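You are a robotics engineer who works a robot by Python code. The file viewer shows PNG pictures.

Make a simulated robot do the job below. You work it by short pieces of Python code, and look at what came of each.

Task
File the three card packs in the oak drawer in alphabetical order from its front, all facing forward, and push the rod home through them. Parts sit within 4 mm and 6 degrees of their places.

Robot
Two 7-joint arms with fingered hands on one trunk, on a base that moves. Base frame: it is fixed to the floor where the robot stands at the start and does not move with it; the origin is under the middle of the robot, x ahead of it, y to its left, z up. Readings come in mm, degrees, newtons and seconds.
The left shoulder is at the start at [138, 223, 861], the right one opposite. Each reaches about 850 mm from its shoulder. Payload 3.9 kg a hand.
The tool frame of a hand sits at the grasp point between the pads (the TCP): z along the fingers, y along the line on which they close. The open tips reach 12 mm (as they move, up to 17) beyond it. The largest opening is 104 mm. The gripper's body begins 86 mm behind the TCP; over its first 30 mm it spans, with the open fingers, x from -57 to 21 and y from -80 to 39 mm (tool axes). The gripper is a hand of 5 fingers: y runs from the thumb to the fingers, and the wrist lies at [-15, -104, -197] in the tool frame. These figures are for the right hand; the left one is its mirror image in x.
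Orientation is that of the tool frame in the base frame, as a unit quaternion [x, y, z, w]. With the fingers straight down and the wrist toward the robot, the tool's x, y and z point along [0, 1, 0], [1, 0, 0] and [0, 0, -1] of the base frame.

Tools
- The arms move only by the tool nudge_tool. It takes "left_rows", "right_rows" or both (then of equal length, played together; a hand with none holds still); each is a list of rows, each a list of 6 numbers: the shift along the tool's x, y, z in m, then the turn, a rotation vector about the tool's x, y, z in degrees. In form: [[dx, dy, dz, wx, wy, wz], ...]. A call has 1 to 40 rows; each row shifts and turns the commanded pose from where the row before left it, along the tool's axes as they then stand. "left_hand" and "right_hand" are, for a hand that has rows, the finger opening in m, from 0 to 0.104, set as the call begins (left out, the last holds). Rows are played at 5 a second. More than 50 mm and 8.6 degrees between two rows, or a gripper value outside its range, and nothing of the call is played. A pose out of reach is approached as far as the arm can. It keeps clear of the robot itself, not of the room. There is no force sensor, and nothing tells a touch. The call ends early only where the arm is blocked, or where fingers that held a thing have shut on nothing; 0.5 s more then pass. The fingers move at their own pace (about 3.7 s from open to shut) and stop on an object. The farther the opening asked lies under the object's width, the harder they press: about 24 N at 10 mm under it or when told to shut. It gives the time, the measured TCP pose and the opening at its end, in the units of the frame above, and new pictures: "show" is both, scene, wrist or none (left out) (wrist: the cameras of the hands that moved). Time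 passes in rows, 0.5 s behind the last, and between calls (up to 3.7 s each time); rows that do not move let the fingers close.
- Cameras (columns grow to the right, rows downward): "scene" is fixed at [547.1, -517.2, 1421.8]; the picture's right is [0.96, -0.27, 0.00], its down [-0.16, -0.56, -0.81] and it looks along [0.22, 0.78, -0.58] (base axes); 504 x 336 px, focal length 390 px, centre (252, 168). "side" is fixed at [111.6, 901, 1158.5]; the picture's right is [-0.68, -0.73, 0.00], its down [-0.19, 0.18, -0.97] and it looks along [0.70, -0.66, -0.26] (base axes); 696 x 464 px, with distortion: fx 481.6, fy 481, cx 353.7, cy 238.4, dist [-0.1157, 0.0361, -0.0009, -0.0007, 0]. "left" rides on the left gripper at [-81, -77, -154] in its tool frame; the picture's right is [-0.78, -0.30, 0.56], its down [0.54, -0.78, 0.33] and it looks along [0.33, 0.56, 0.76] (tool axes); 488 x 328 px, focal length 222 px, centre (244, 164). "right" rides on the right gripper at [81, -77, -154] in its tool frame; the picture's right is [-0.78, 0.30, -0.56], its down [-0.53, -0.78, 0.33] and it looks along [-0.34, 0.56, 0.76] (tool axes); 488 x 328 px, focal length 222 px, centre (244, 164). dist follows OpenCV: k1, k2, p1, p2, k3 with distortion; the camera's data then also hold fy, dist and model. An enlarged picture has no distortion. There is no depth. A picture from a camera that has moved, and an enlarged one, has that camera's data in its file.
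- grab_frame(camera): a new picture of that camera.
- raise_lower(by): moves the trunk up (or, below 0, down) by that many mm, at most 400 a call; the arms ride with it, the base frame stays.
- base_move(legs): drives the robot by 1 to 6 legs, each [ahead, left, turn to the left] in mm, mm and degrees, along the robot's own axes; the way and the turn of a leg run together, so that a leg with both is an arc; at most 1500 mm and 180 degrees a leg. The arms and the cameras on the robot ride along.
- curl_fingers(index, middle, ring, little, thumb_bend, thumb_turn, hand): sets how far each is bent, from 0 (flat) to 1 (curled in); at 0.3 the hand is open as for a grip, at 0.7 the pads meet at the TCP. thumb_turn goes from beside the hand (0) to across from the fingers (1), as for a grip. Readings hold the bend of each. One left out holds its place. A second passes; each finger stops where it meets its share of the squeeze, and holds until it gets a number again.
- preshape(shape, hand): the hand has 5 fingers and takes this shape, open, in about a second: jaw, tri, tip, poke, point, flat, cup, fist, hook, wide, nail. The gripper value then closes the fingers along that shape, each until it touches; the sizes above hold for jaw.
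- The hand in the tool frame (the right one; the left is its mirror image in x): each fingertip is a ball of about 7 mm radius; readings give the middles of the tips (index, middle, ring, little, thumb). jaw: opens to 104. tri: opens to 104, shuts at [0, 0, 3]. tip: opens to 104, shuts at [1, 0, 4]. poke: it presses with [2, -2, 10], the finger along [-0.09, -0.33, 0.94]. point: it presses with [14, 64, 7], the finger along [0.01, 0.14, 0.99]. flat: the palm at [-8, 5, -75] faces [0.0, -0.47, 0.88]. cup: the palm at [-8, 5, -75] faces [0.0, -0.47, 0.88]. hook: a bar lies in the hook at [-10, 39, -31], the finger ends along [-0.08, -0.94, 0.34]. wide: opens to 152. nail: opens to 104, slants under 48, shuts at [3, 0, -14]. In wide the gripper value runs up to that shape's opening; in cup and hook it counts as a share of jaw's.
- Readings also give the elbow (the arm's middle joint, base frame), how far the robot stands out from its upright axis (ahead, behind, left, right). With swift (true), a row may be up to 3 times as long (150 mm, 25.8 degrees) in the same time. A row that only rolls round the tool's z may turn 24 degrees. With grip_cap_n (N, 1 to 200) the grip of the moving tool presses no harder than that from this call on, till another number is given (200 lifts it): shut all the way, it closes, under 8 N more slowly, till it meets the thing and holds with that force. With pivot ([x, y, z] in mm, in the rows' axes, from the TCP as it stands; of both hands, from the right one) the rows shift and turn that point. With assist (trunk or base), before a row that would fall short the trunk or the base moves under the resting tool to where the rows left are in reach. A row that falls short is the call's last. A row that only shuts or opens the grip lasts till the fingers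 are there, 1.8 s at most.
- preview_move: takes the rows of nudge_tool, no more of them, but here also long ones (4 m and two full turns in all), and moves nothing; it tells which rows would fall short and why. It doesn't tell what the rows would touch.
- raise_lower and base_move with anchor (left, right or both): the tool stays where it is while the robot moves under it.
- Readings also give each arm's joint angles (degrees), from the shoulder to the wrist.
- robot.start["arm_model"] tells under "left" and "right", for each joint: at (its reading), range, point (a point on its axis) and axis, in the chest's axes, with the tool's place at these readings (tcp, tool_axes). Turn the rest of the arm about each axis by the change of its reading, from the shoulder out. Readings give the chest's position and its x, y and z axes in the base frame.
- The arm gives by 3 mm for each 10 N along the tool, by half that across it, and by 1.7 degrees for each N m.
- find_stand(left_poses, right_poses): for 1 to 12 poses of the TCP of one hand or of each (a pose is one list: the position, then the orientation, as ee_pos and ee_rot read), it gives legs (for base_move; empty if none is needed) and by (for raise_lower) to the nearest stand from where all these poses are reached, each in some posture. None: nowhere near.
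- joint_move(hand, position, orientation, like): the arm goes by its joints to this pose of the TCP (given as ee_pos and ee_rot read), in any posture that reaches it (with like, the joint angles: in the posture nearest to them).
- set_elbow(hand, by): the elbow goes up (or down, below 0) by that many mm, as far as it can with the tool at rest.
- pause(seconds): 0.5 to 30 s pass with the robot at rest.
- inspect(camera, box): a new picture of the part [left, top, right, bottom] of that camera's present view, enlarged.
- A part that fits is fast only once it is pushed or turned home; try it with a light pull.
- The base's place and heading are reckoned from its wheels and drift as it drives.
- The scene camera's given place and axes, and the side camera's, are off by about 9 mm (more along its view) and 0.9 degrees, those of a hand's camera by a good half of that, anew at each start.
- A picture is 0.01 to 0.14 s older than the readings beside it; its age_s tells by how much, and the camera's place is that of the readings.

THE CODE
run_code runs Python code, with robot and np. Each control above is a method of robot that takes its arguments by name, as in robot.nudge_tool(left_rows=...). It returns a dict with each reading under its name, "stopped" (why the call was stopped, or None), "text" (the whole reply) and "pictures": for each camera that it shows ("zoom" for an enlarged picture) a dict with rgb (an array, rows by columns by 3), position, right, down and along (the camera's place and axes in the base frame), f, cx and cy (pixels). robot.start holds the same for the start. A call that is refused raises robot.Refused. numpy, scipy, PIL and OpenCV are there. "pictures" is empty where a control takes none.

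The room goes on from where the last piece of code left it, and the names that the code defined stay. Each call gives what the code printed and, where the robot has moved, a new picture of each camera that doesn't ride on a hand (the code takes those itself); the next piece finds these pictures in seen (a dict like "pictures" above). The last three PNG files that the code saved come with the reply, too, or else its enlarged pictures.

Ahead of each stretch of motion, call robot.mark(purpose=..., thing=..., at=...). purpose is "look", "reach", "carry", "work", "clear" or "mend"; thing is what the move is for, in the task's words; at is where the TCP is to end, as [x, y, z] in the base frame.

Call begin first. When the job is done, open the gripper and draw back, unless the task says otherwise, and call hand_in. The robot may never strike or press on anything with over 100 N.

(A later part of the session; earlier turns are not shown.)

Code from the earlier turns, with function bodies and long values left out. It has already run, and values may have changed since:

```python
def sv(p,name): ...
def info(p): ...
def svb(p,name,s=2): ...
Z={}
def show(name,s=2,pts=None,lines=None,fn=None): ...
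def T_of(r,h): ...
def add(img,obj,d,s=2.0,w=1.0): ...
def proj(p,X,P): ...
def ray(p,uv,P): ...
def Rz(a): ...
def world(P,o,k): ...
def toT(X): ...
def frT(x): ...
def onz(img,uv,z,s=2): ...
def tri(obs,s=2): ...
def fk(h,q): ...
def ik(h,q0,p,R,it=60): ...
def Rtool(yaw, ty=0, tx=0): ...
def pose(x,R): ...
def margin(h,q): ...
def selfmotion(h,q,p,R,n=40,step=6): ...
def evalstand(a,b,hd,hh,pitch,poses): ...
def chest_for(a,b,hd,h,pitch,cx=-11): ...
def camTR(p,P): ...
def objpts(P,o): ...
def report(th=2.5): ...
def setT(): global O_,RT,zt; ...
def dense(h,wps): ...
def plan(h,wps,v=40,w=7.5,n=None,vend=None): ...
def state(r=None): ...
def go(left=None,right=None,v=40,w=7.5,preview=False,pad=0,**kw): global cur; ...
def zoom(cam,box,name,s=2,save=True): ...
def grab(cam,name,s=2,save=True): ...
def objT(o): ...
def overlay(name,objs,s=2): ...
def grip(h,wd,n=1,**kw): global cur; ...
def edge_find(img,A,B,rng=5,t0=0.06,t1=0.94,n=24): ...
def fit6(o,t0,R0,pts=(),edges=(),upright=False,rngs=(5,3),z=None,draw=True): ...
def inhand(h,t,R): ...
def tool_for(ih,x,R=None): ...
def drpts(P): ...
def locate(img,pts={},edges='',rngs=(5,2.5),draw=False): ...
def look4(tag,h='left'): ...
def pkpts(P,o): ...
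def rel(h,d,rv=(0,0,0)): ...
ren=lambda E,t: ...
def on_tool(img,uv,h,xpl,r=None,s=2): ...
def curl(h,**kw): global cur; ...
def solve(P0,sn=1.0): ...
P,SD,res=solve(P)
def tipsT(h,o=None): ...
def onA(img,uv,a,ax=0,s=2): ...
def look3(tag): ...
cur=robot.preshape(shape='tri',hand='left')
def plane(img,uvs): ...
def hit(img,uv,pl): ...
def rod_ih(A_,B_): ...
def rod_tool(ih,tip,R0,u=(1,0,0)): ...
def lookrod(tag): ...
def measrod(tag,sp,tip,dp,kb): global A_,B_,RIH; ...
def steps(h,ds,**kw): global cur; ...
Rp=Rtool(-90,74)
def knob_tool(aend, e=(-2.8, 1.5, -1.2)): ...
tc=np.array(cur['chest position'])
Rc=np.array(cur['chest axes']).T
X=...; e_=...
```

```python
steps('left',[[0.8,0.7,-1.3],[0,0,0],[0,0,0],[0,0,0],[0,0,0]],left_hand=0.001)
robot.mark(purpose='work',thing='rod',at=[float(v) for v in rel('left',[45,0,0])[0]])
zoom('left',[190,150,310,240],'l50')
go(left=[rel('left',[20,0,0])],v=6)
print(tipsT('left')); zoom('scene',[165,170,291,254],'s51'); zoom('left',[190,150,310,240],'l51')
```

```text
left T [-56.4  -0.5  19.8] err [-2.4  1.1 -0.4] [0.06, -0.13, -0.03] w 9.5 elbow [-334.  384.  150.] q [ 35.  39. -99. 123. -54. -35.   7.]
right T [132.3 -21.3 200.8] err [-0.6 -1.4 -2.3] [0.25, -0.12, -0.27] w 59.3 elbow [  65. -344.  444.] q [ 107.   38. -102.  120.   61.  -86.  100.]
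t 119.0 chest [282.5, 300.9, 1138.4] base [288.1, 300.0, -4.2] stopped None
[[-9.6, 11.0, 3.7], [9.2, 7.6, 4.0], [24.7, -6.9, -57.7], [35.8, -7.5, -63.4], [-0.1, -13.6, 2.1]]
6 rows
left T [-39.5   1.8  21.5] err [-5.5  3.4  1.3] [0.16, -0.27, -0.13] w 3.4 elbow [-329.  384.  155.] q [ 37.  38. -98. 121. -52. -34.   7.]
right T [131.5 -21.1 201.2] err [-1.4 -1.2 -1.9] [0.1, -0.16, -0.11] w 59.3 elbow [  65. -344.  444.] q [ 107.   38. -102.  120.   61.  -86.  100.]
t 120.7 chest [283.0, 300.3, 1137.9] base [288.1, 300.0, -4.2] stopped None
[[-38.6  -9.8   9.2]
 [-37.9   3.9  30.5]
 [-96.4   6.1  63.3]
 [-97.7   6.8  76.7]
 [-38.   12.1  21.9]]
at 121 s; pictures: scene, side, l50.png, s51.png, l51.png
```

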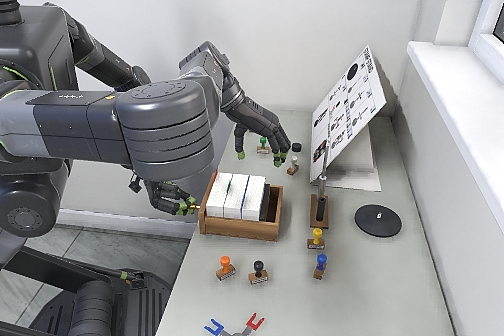

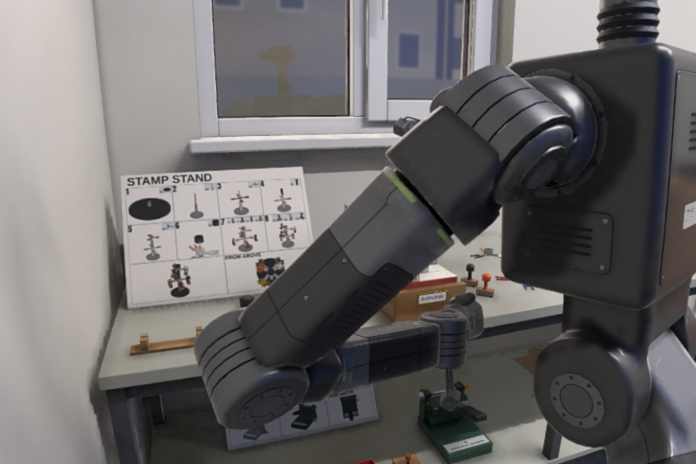

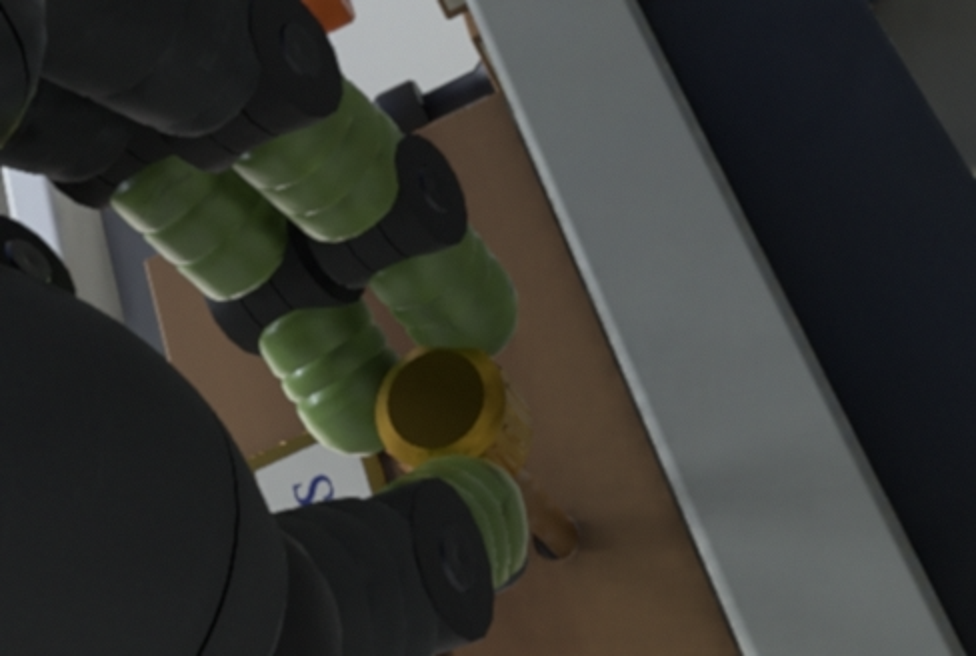

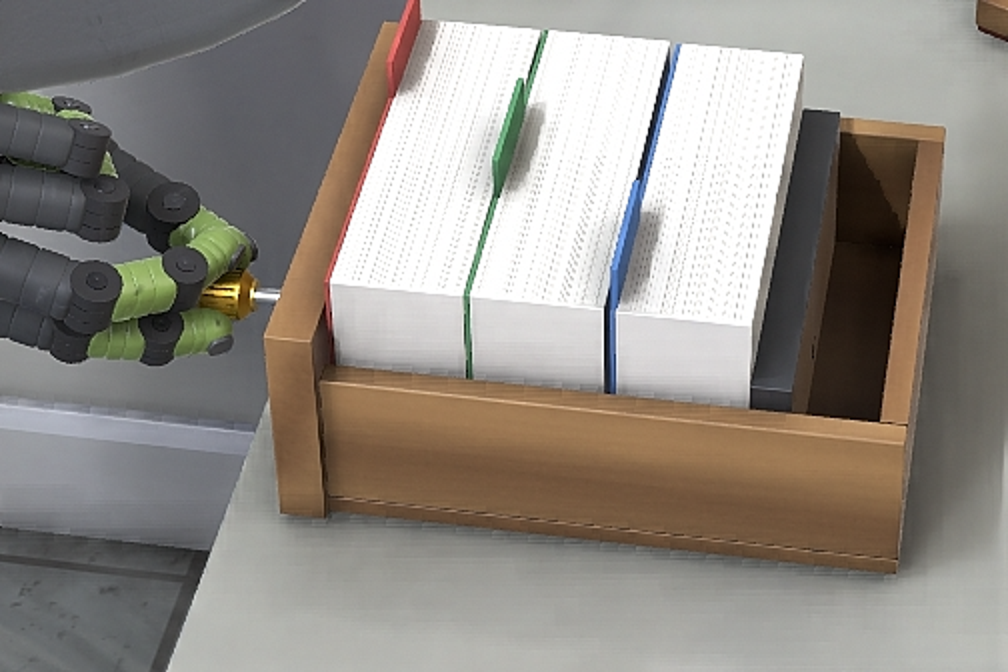

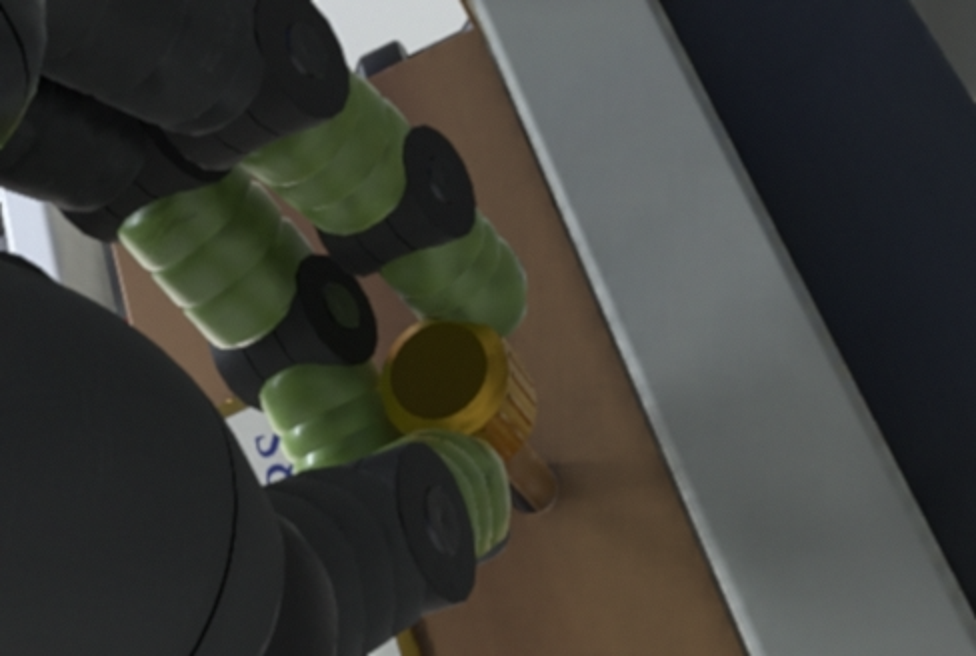

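```python
zoom('scene',[180,195,216,219],'s51a'); zoom('scene',[250,196,292,224],'s51b'); grab('right','R51')
print('knob base',onA('s51',(254,296),0,1),'hole by left cam',onA('l51',(534,488),0))
for a in(-46,-44): print('knob end',onA('l51',(438,371),a))
print(proj(Z['s51'],objpts(P,'dr')['FTR'],P)*2)
```

```text
knob base [-27.4   0.   17.3] hole by left cam [ 0.  -1.3 19.2]
knob end [-46.   -1.6  17.5]
knob end [-44.   -2.6  17.9]
[265.1 337.1]
at 121 s; pictures: s51a.png, s51b.png, R51.png
```

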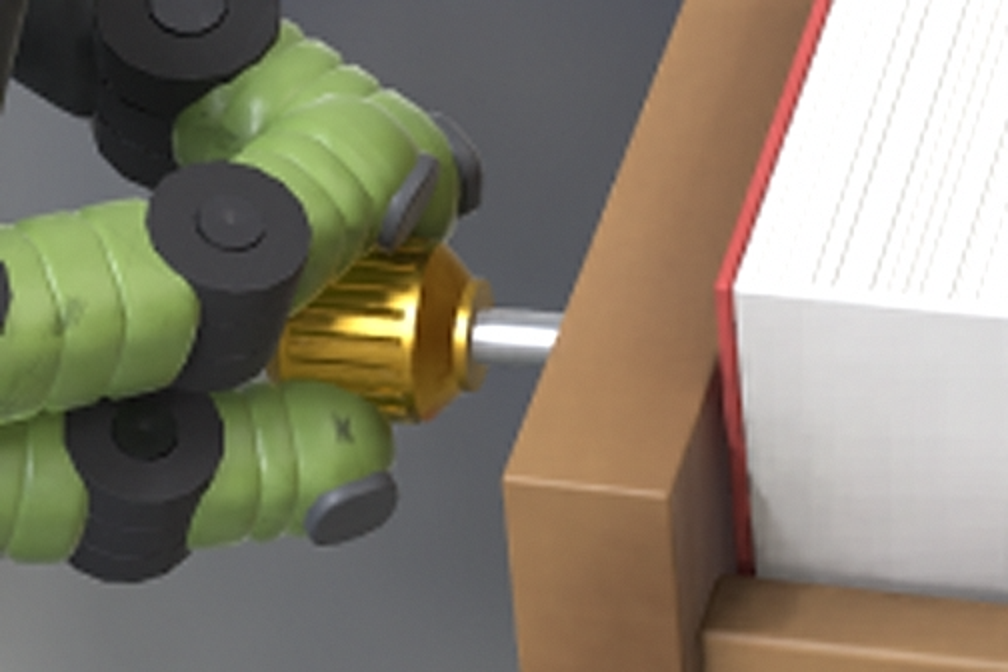

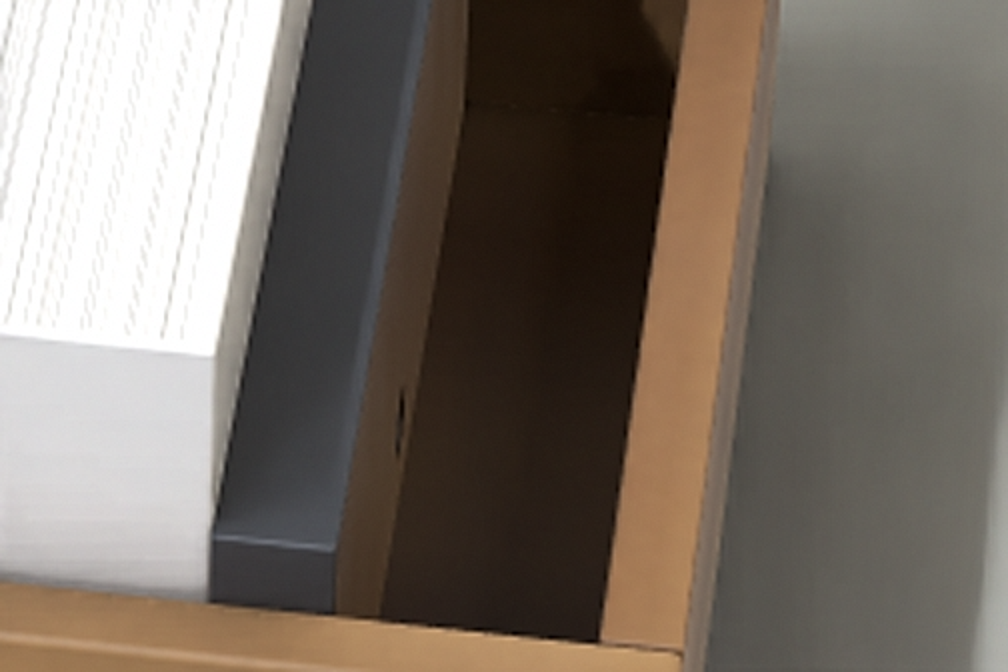

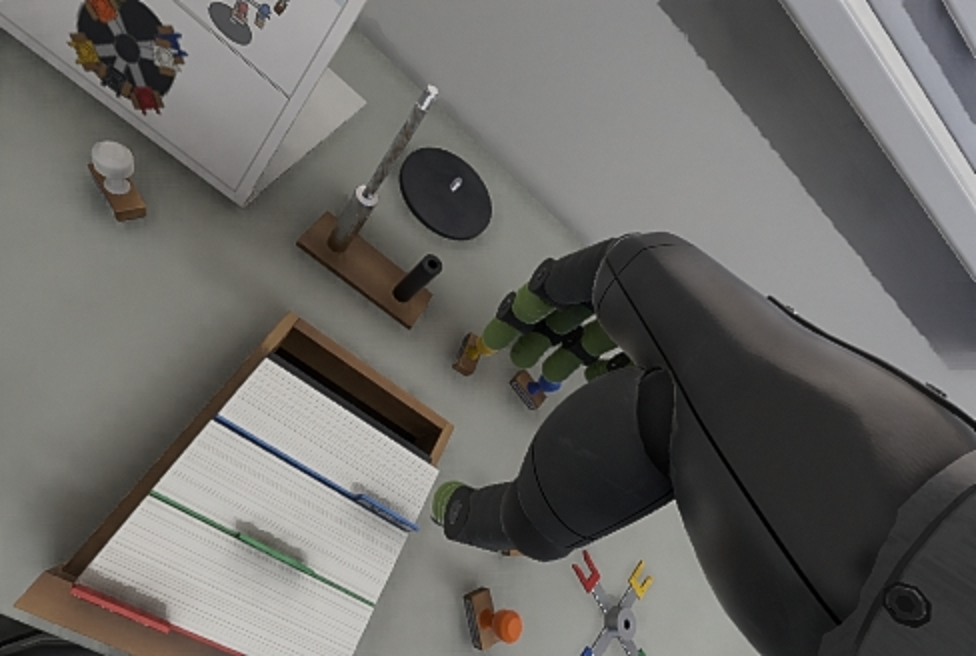

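```python
steps('left',[[-2.0,0.8,1.6],[-1.5,0.6,1.4]])
print(tipsT('left')); zoom('scene',[180,195,216,219],'s52a'); zoom('left',[190,150,310,240],'l52')
for n in ('s51a','s52a'): print([ (proj(Z[n],frT([a,0,19.8]),P)*2).round() for a in(-28,-20)])
```

```text
left T [-40.3   2.4  21.3] err [-2.8  2.6 -1.9] [0.15, -0.11, 0.03] w 0.8 elbow [-328.  386.  154.] q [ 37.  38. -98. 121. -52. -34.   6.]
right T [132.3 -21.3 200.8] err [-0.6 -1.4 -2.3] [0.16, -0.07, -0.27] w 59.3 elbow [  65. -344.  444.] q [ 107.   38. -102.  120.   61.  -86.  100.]
t 121.8 chest [283.6, 299.3, 1138.7] base [288.1, 300.0, -4.2] stopped None
[[-13.0, 9.9, 5.3], [8.8, -2.9, -0.2], [24.8, -4.3, -66.1], [37.4, -5.0, -71.0], [-0.3, -10.8, 2.7]]
[[-38.8  -7.5   7.3]
 [-38.1   5.3  29.8]
 [-97.1   6.6  63.2]
 [-98.4   7.2  76.7]
 [-37.8  13.2  20.3]]
[array([460., 314.]), array([548., 323.])]
[array([460., 314.]), array([548., 323.])]
at 122 s; pictures: scene, side, s52a.png, l52.png
```

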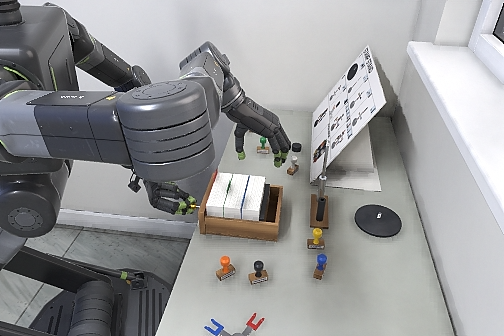

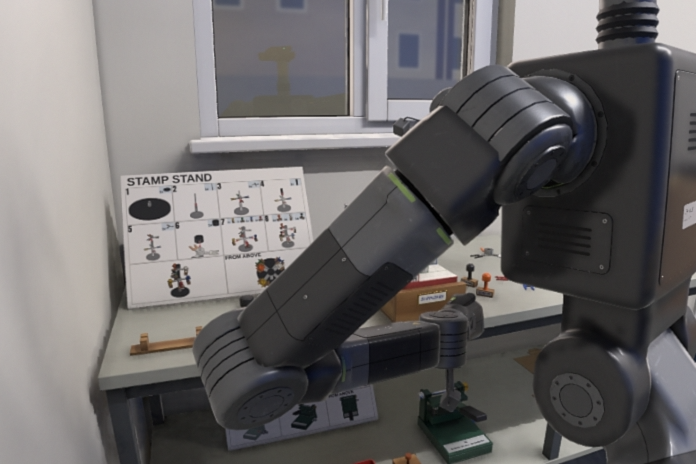

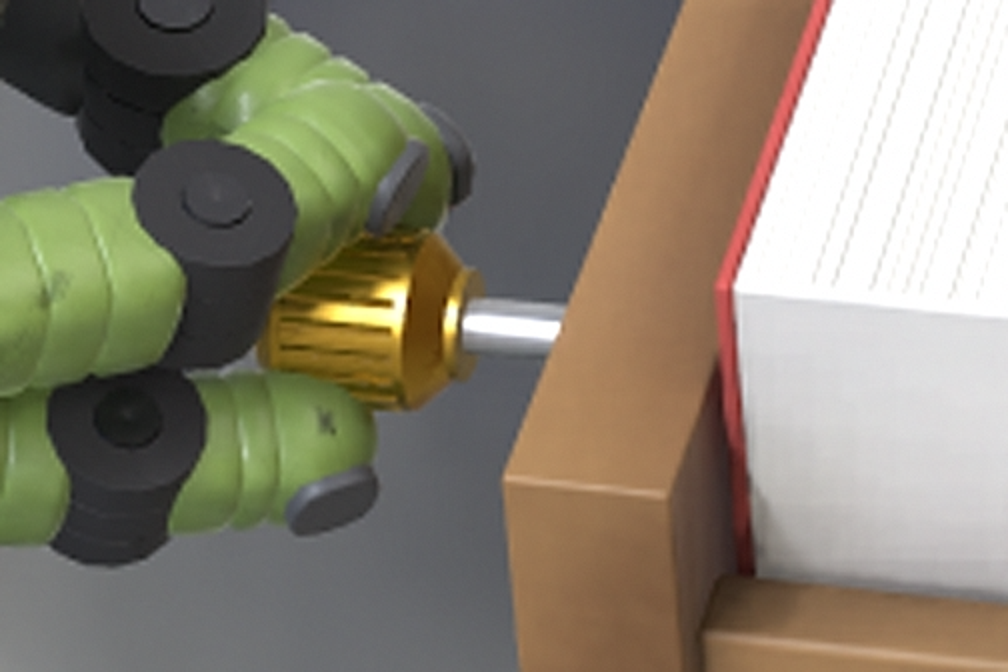

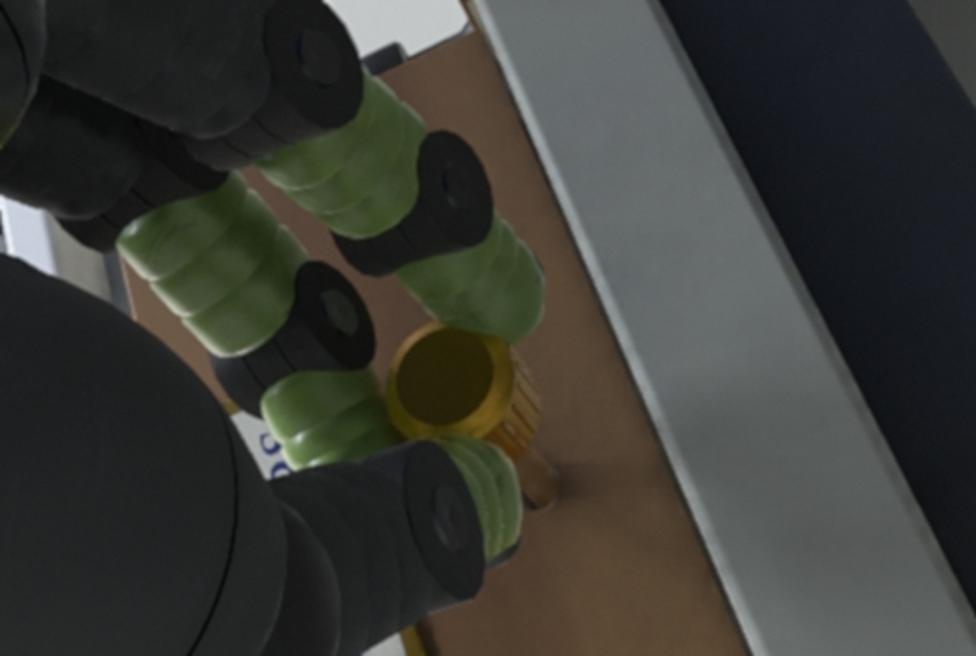

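```python
state()
print(tipsT('left'))
zoom('scene',[180,195,216,219],'k1')
zoom('left',[170,130,330,250],'k2')
zoom('scene',[165,170,291,254],'k3')
```

```text
left T [-40.3   2.4  21.3] err [-2.8  2.6 -1.9] [0.15, -0.11, 0.03] w 0.8 elbow [-328.  386.  154.] q [ 37.  38. -98. 121. -52. -34.   6.]
right T [132.3 -21.3 200.8] err [-0.6 -1.4 -2.3] [0.16, -0.07, -0.27] w 59.3 elbow [  65. -344.  444.] q [ 107.   38. -102.  120.   61.  -86.  100.]
t 121.8 chest [283.6, 299.3, 1138.7] base [288.1, 300.0, -4.2] stopped None
[[-38.8  -7.5   7.3]
 [-38.1   5.3  29.8]
 [-97.1   6.6  63.2]
 [-98.4   7.2  76.7]
 [-37.8  13.2  20.3]]
at 122 s; pictures: k1.png, k2.png, k3.png
```

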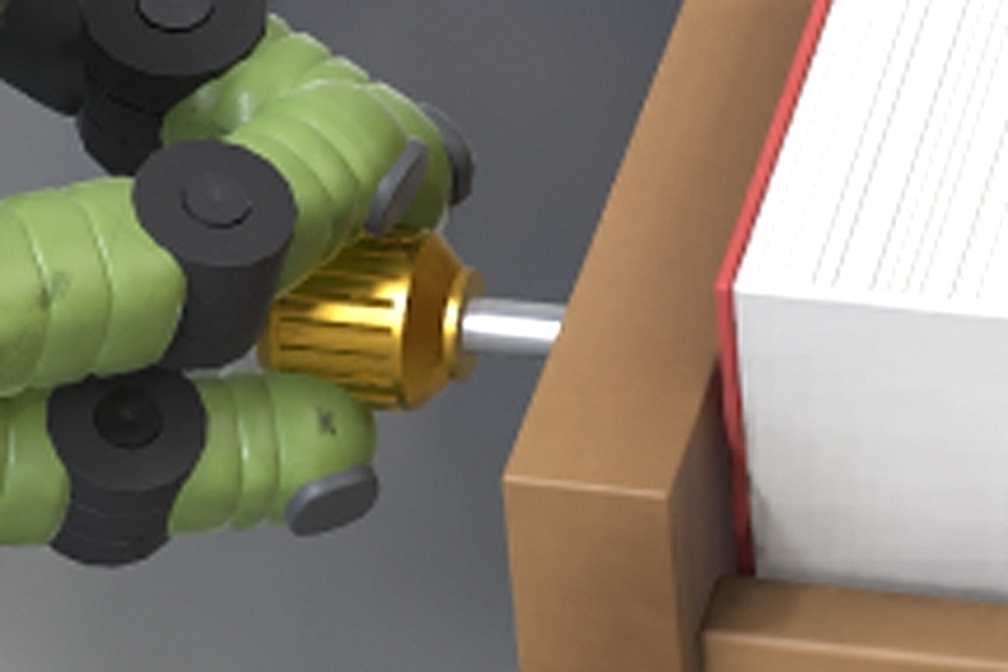

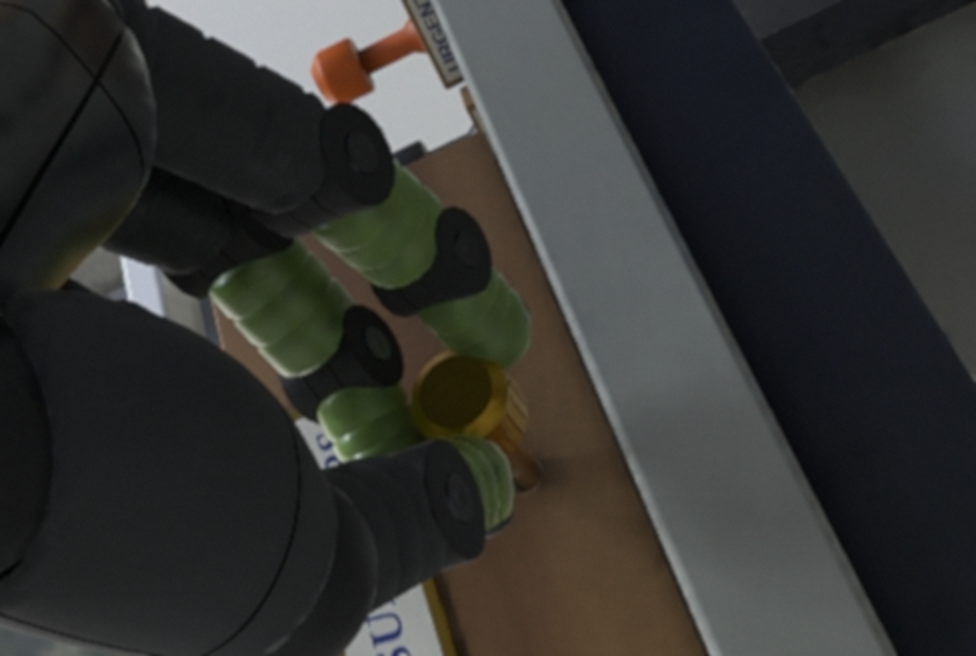

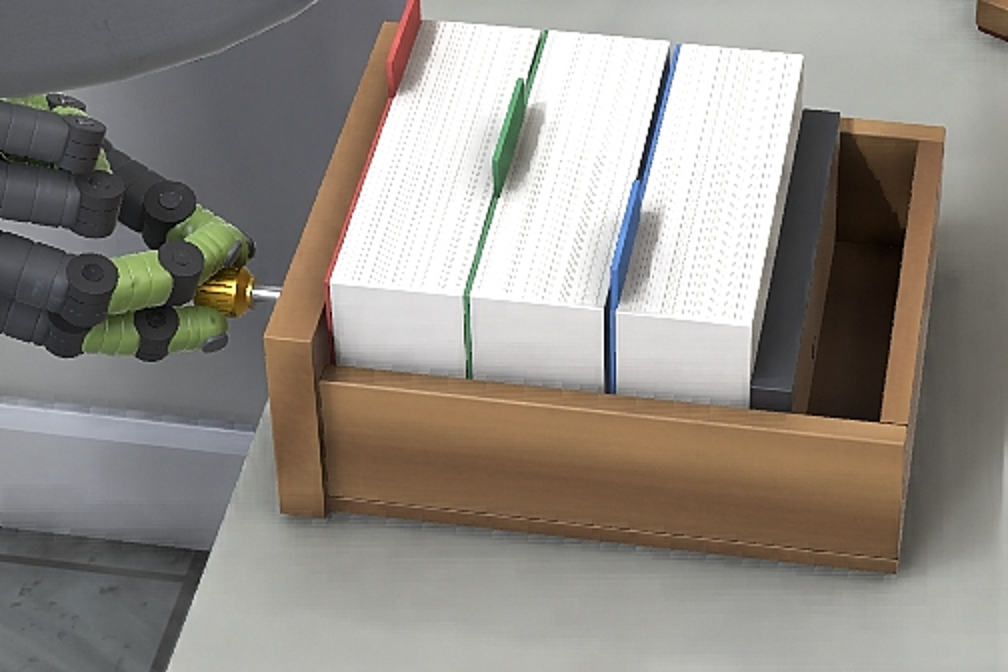

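```python
zoom('scene',[255,203,279,219],'k4')
print(onA('k3',(815,350),0,1) if isinstance(Z.get('k3'),dict) else None)
grab('right','k5')
```

```text
[149.3   0.   19.1]
at 122 s; pictures: k4.png, k5.png
```

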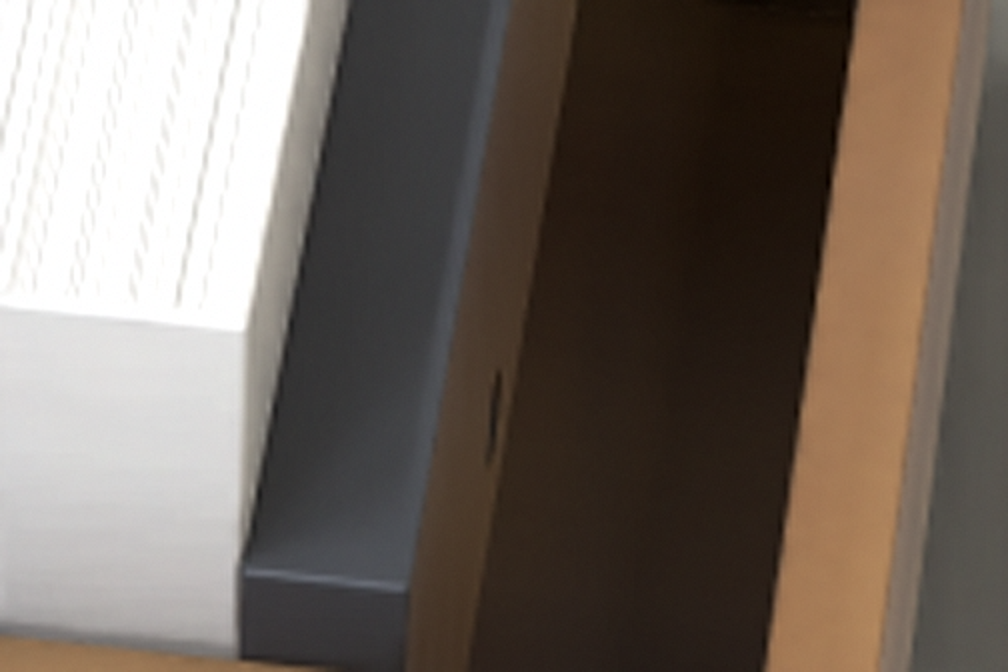

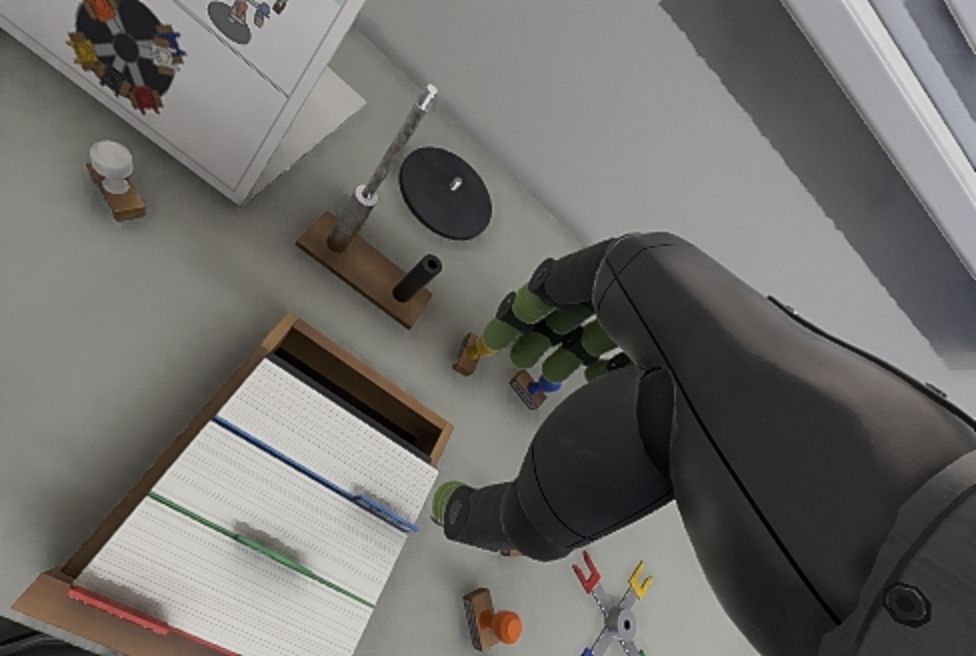

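```python
robot.mark(purpose='work',thing='rod',at=[float(x) for x in frT(np.array([-12,2.4,22.3]))])
steps('left',[[0.5,0.3,1.1],[2.5,0,0],[2.5,0,0],[2.5,0,0]])
print(tipsT('left'))
zoom('scene',[180,195,216,219],'k1')
zoom('left',[170,130,330,250],'k2')
zoom('scene',[165,170,291,254],'k3')
```

```text
left T [-31.9   2.3  22.1] err [-2.4  2.2 -2.2] [0.15, -0.11, 0.03] w 1.2 elbow [-320.  385.  155.] q [ 38.  38. -97. 121. -50. -33.   6.]
right T [132.3 -21.2 200.8] err [-0.6 -1.2 -2.3] [0.16, -0.07, -0.27] w 59.3 elbow [  65. -344.  444.] q [ 107.   38. -102.  120.   61.  -86.  100.]
t 123.2 chest [283.7, 299.3, 1138.7] base [288.1, 300.0, -4.2] stopped None
[[-11.3, 12.9, 5.0], [9.2, -4.0, -1.5], [24.8, -4.3, -66.1], [37.4, -5.0, -71.0], [-1.3, -9.2, 3.2]]
[[-30.2 -10.6   9.8]
 [-30.8   6.3  31.3]
 [-88.7   6.5  64. ]
 [-89.9   7.1  77.5]
 [-29.2  11.5  20. ]]
at 123 s; pictures: scene, side, k1.png, k2.png, k3.png
```

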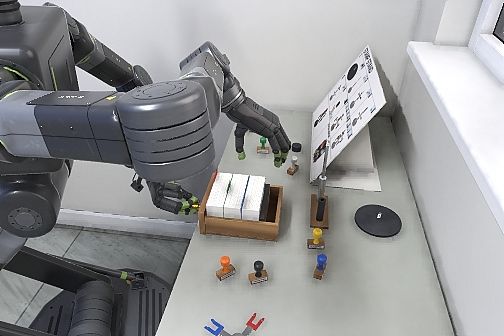

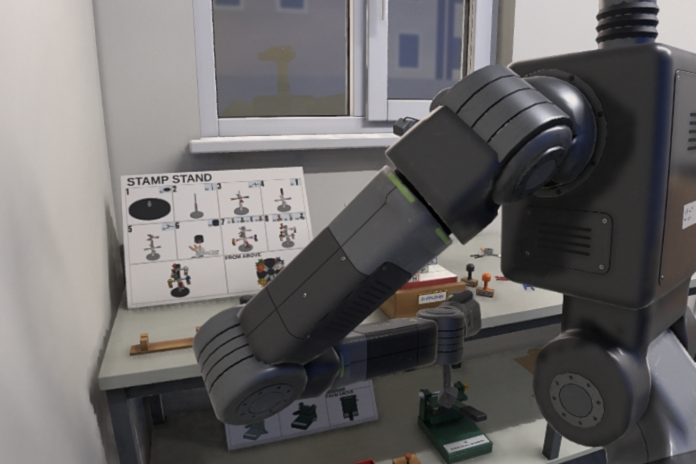

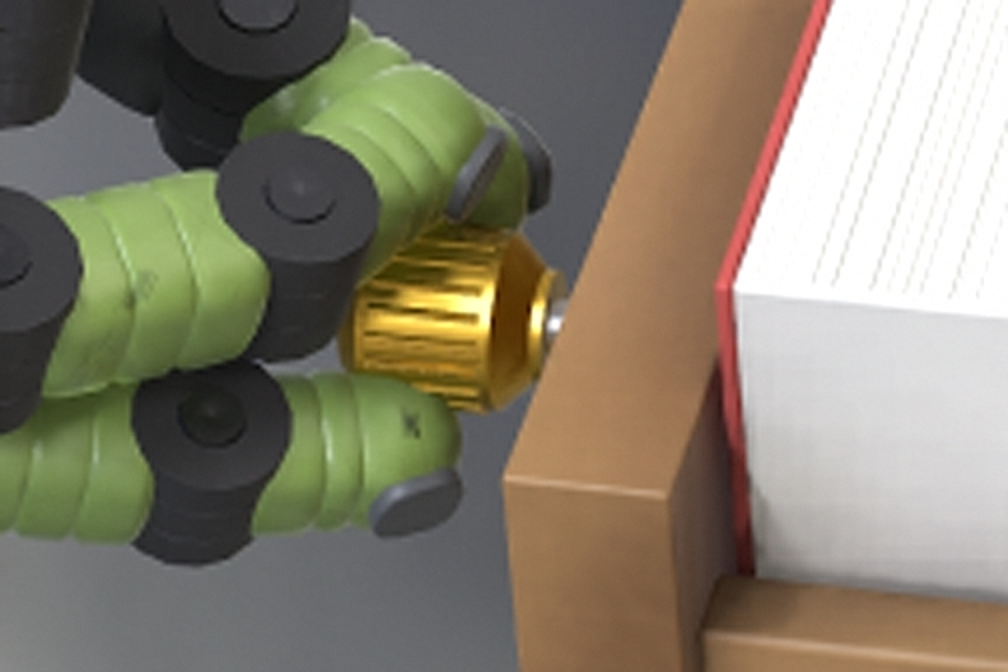

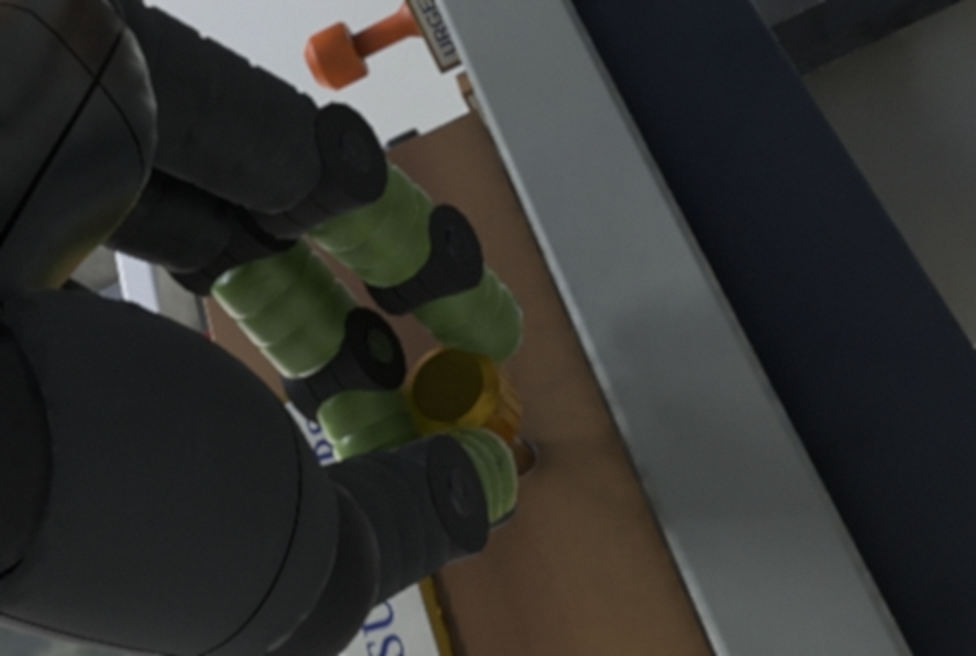

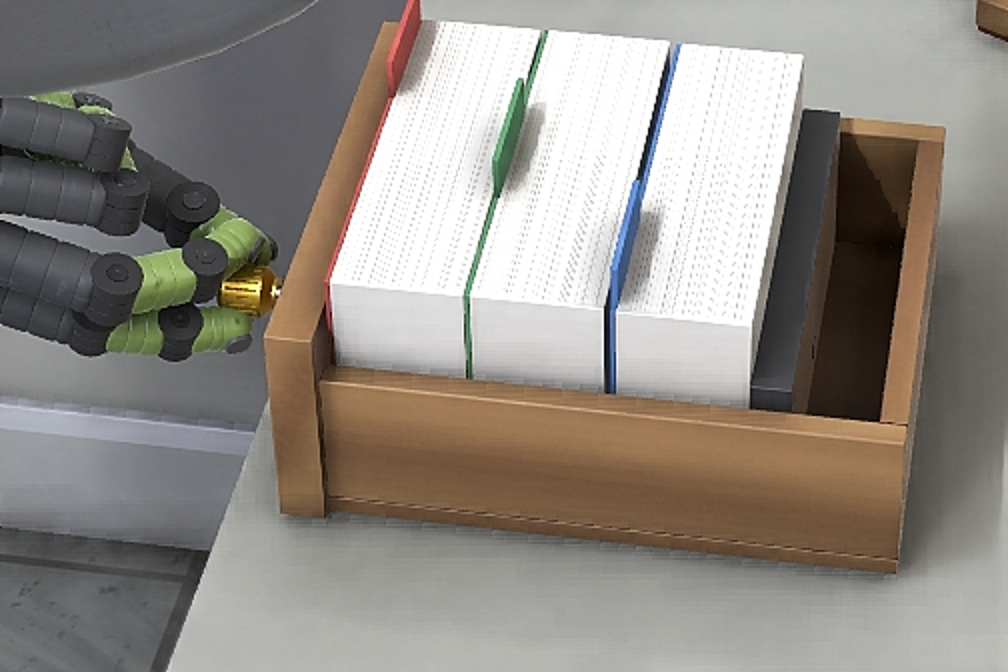

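```python
print(onA('k1',(549,323),0,1))
steps('left',[[4.5,0,0],[4.5,0,0],[4.5,0,0],[3.5,0,0]])
print(tipsT('left'))
zoom('scene',[250,196,292,224],'k4')
zoom('left',[190,150,310,240],'k2')
zoom('scene',[165,170,291,254],'k3')
```

```text
[-19.9   0.   19.8]
left T [-16.2   4.5  22.4] err [-3.6  4.4 -1.9] [0.16, 0.15, -0.07] w 0.2 elbow [-308.  387.  161.] q [ 40.  36. -97. 119. -49. -32.   8.]
right T [132.3 -20.9 200.7] err [-0.6 -1.  -2.4] [0.16, -0.07, -0.27] w 59.3 elbow [  65. -344.  444.] q [ 107.   38. -102.  120.   61.  -86.  100.]
t 124.5 chest [283.7, 299.5, 1139.0] base [288.1, 300.0, -4.2] stopped None
[[-12.3, 11.8, 6.0], [10.5, -2.9, -0.3], [24.8, -4.3, -66.1], [37.4, -5.0, -71.0], [1.0, -7.7, 2.1]]
[[-13.8  -7.2   8.8]
 [-13.5   7.4  32.5]
 [-72.7   8.8  64.6]
 [-73.9   9.5  78. ]
 [-13.8  12.2  22.8]]
at 125 s; pictures: scene, side, k4.png, k2.png, k3.png
```

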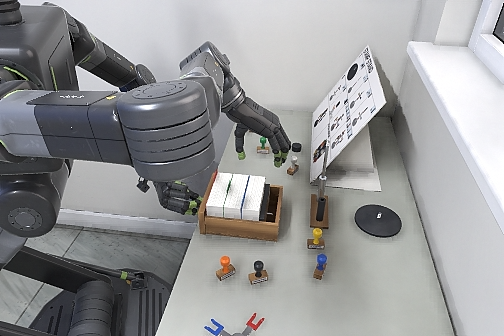

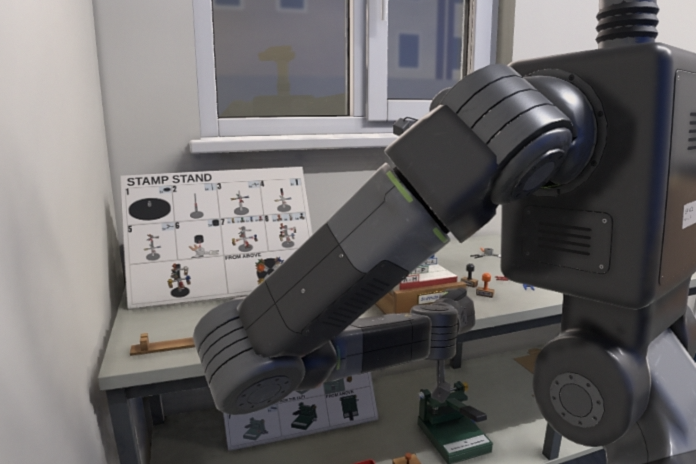

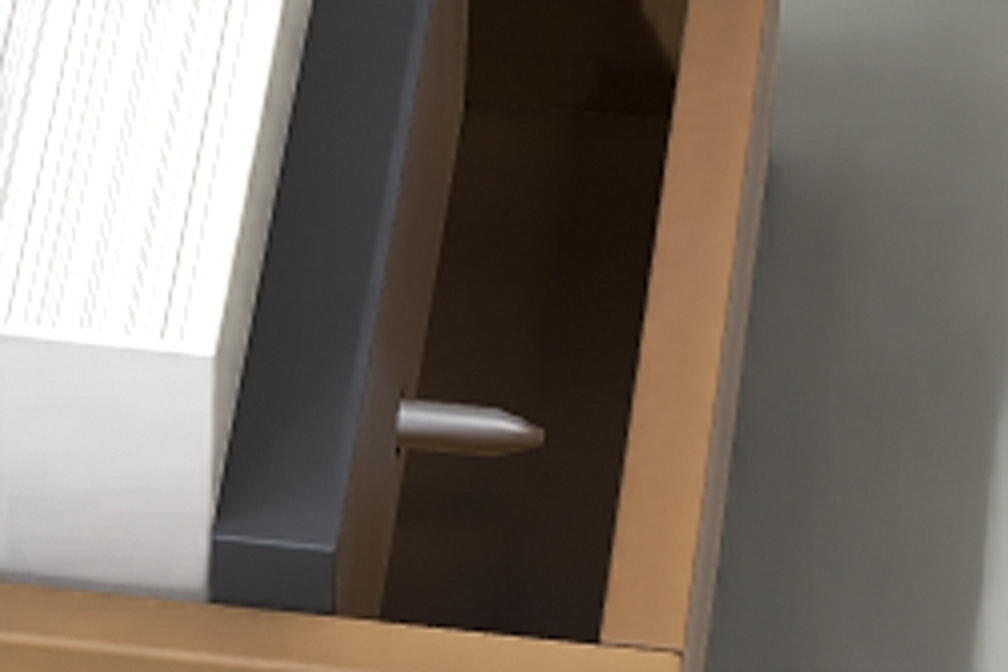

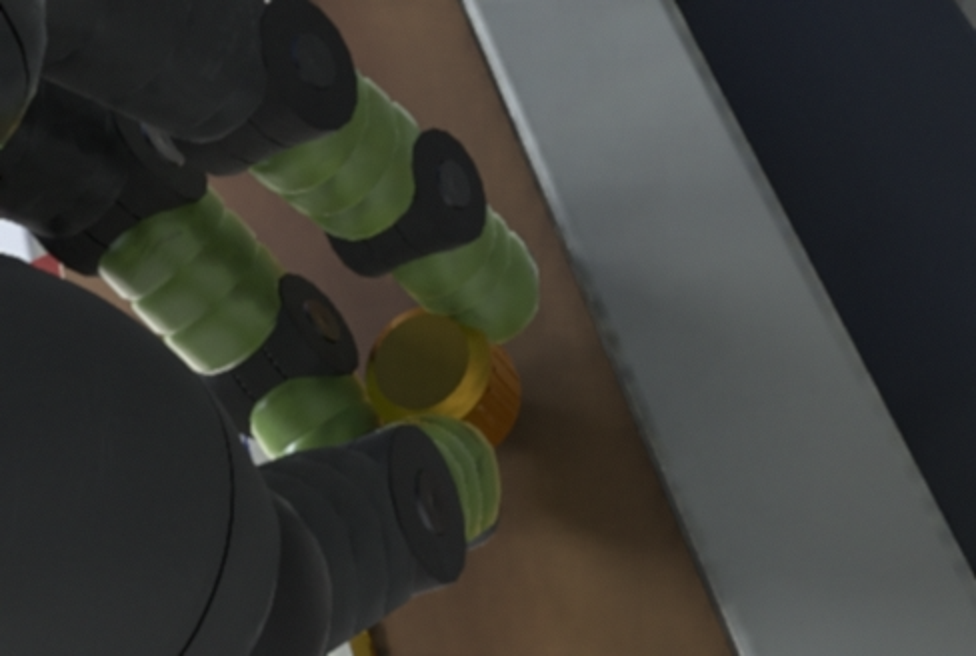

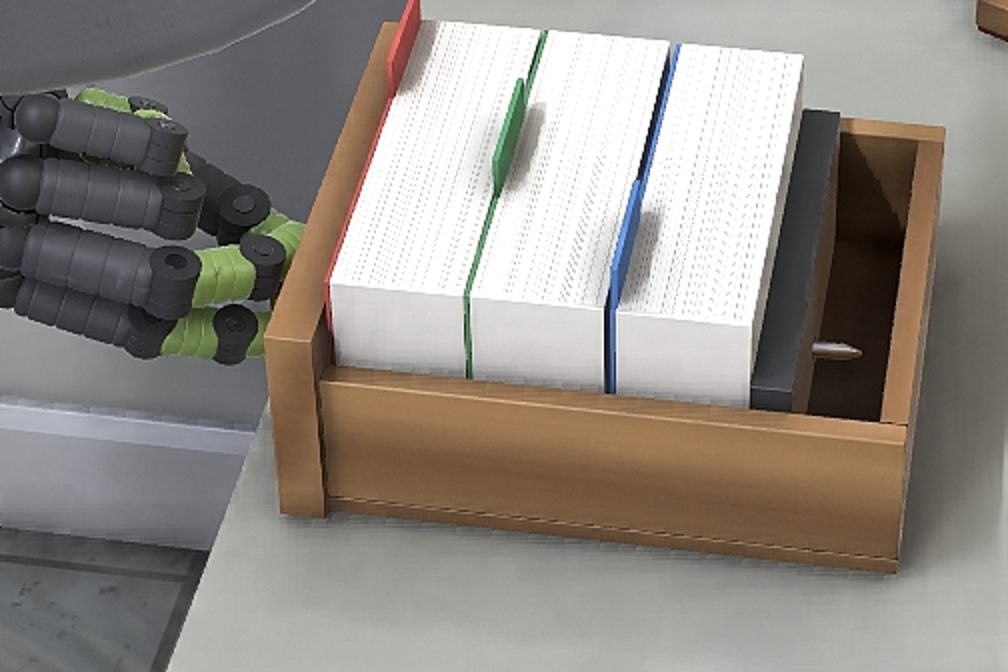

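```python
print('tip',onA('k4',(544,436),0,1))
steps('left',[[2.5,-0.5,0],[2,-0.3,0],[1.5,0,0]])
print(tipsT('left'))
zoom('scene',[250,196,292,224],'k4')
zoom('left',[190,150,310,240],'k2')
zoom('scene',[165,170,291,254],'k3')
```

```text
tip [163.5   0.   19.7]
left T [-13.5   3.4  23.8] err [-6.9  4.1 -0.5] [0.07, 0.14, -0.13] w 0.1 elbow [-306.  383.  159.] q [ 40.  36. -97. 118. -48. -32.   7.]
right T [131.9 -20.6 200.1] err [-1.  -0.6 -3. ] [0.16, -0.06, -0.11] w 59.3 elbow [  62. -343.  444.] q [ 107.   38. -102.  120.   61.  -86.  100.]
t 125.7 chest [281.9, 300.5, 1138.9] base [288.0, 300.1, -4.2] stopped None
[[-15.5, 8.5, 5.1], [9.3, -3.5, -0.2], [24.8, -4.3, -66.1], [37.4, -5.0, -71.0], [1.4, -7.8, 1.9]]
[[-12.9  -5.    7.4]
 [-11.1   6.9  32.7]
 [-70.1   7.8  66. ]
 [-71.3   8.5  79.4]
 [-11.2  11.2  24.6]]
at 126 s; pictures: scene, side, k4.png, k2.png, k3.png
```

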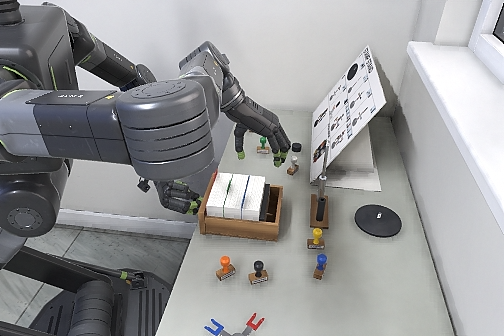

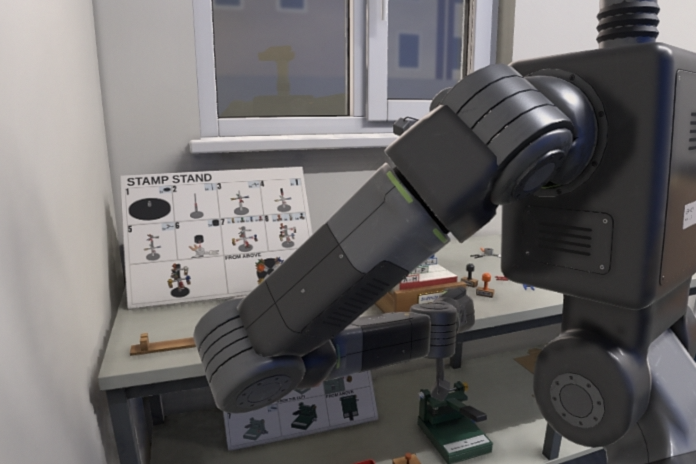

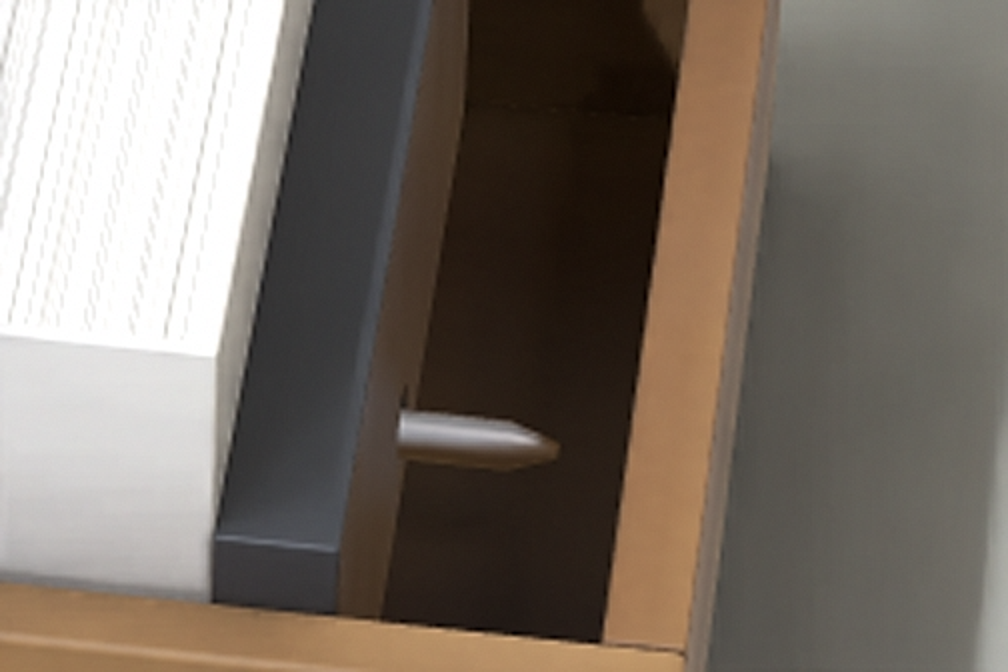

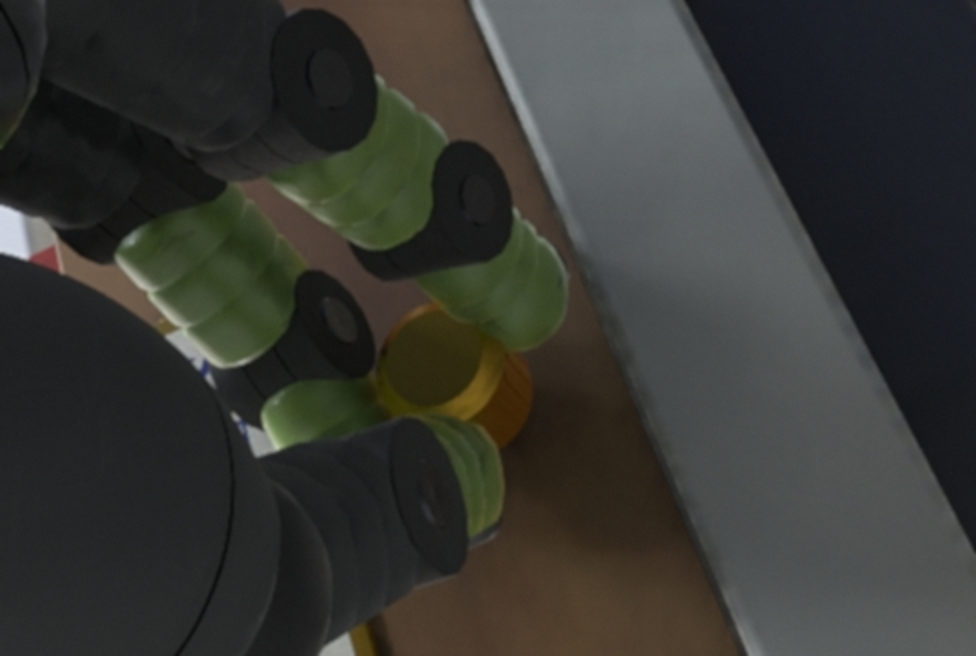

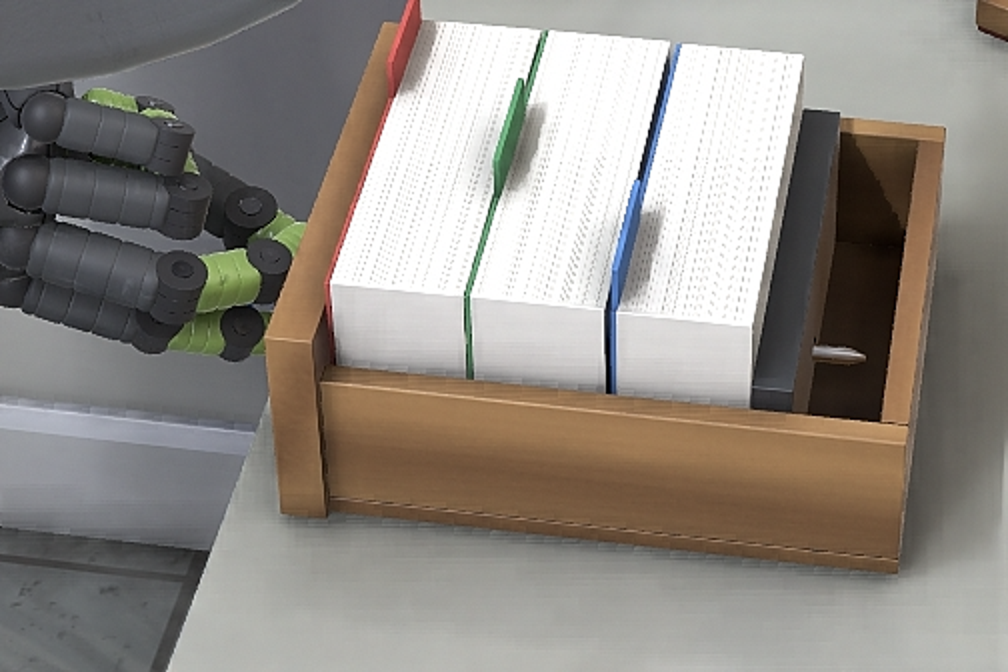

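```python
print('tip',onA('k4',(559,449),0,1))
steps('left',[[-3.5,0,-0.3],[-2.8,0,0]])
print(tipsT('left'))
zoom('scene',[250,196,292,224],'k4')
zoom('left',[190,150,310,240],'k2')
```

```text
tip [165.1   0.   18.2]
left T [-15.3   3.6  21.7] err [-2.5  4.3 -2.3] [0.18, 0.06, -0.05] w 0.1 elbow [-306.  384.  159.] q [ 40.  36. -97. 119. -49. -32.   7.]
right T [132.2 -21.4 200.8] err [-0.7 -1.5 -2.3] [0.16, -0.07, -0.27] w 59.3 elbow [  63. -342.  442.] q [ 107.   38. -102.  120.   61.  -86.  100.]
t 126.4 chest [283.1, 299.0, 1137.5] base [288.2, 299.9, -4.2] stopped None
[[-10.5, 12.0, 5.9], [9.3, -3.5, -0.2], [24.8, -4.3, -66.1], [37.4, -5.0, -71.0], [1.4, -7.8, 1.9]]
[[-12.5  -8.4   9.9]
 [-12.9   7.1  30.7]
 [-72.    7.8  63.8]
 [-73.2   8.5  77.3]
 [-13.1  11.4  22.5]]
at 126 s; pictures: scene, side, k4.png, k2.png
```

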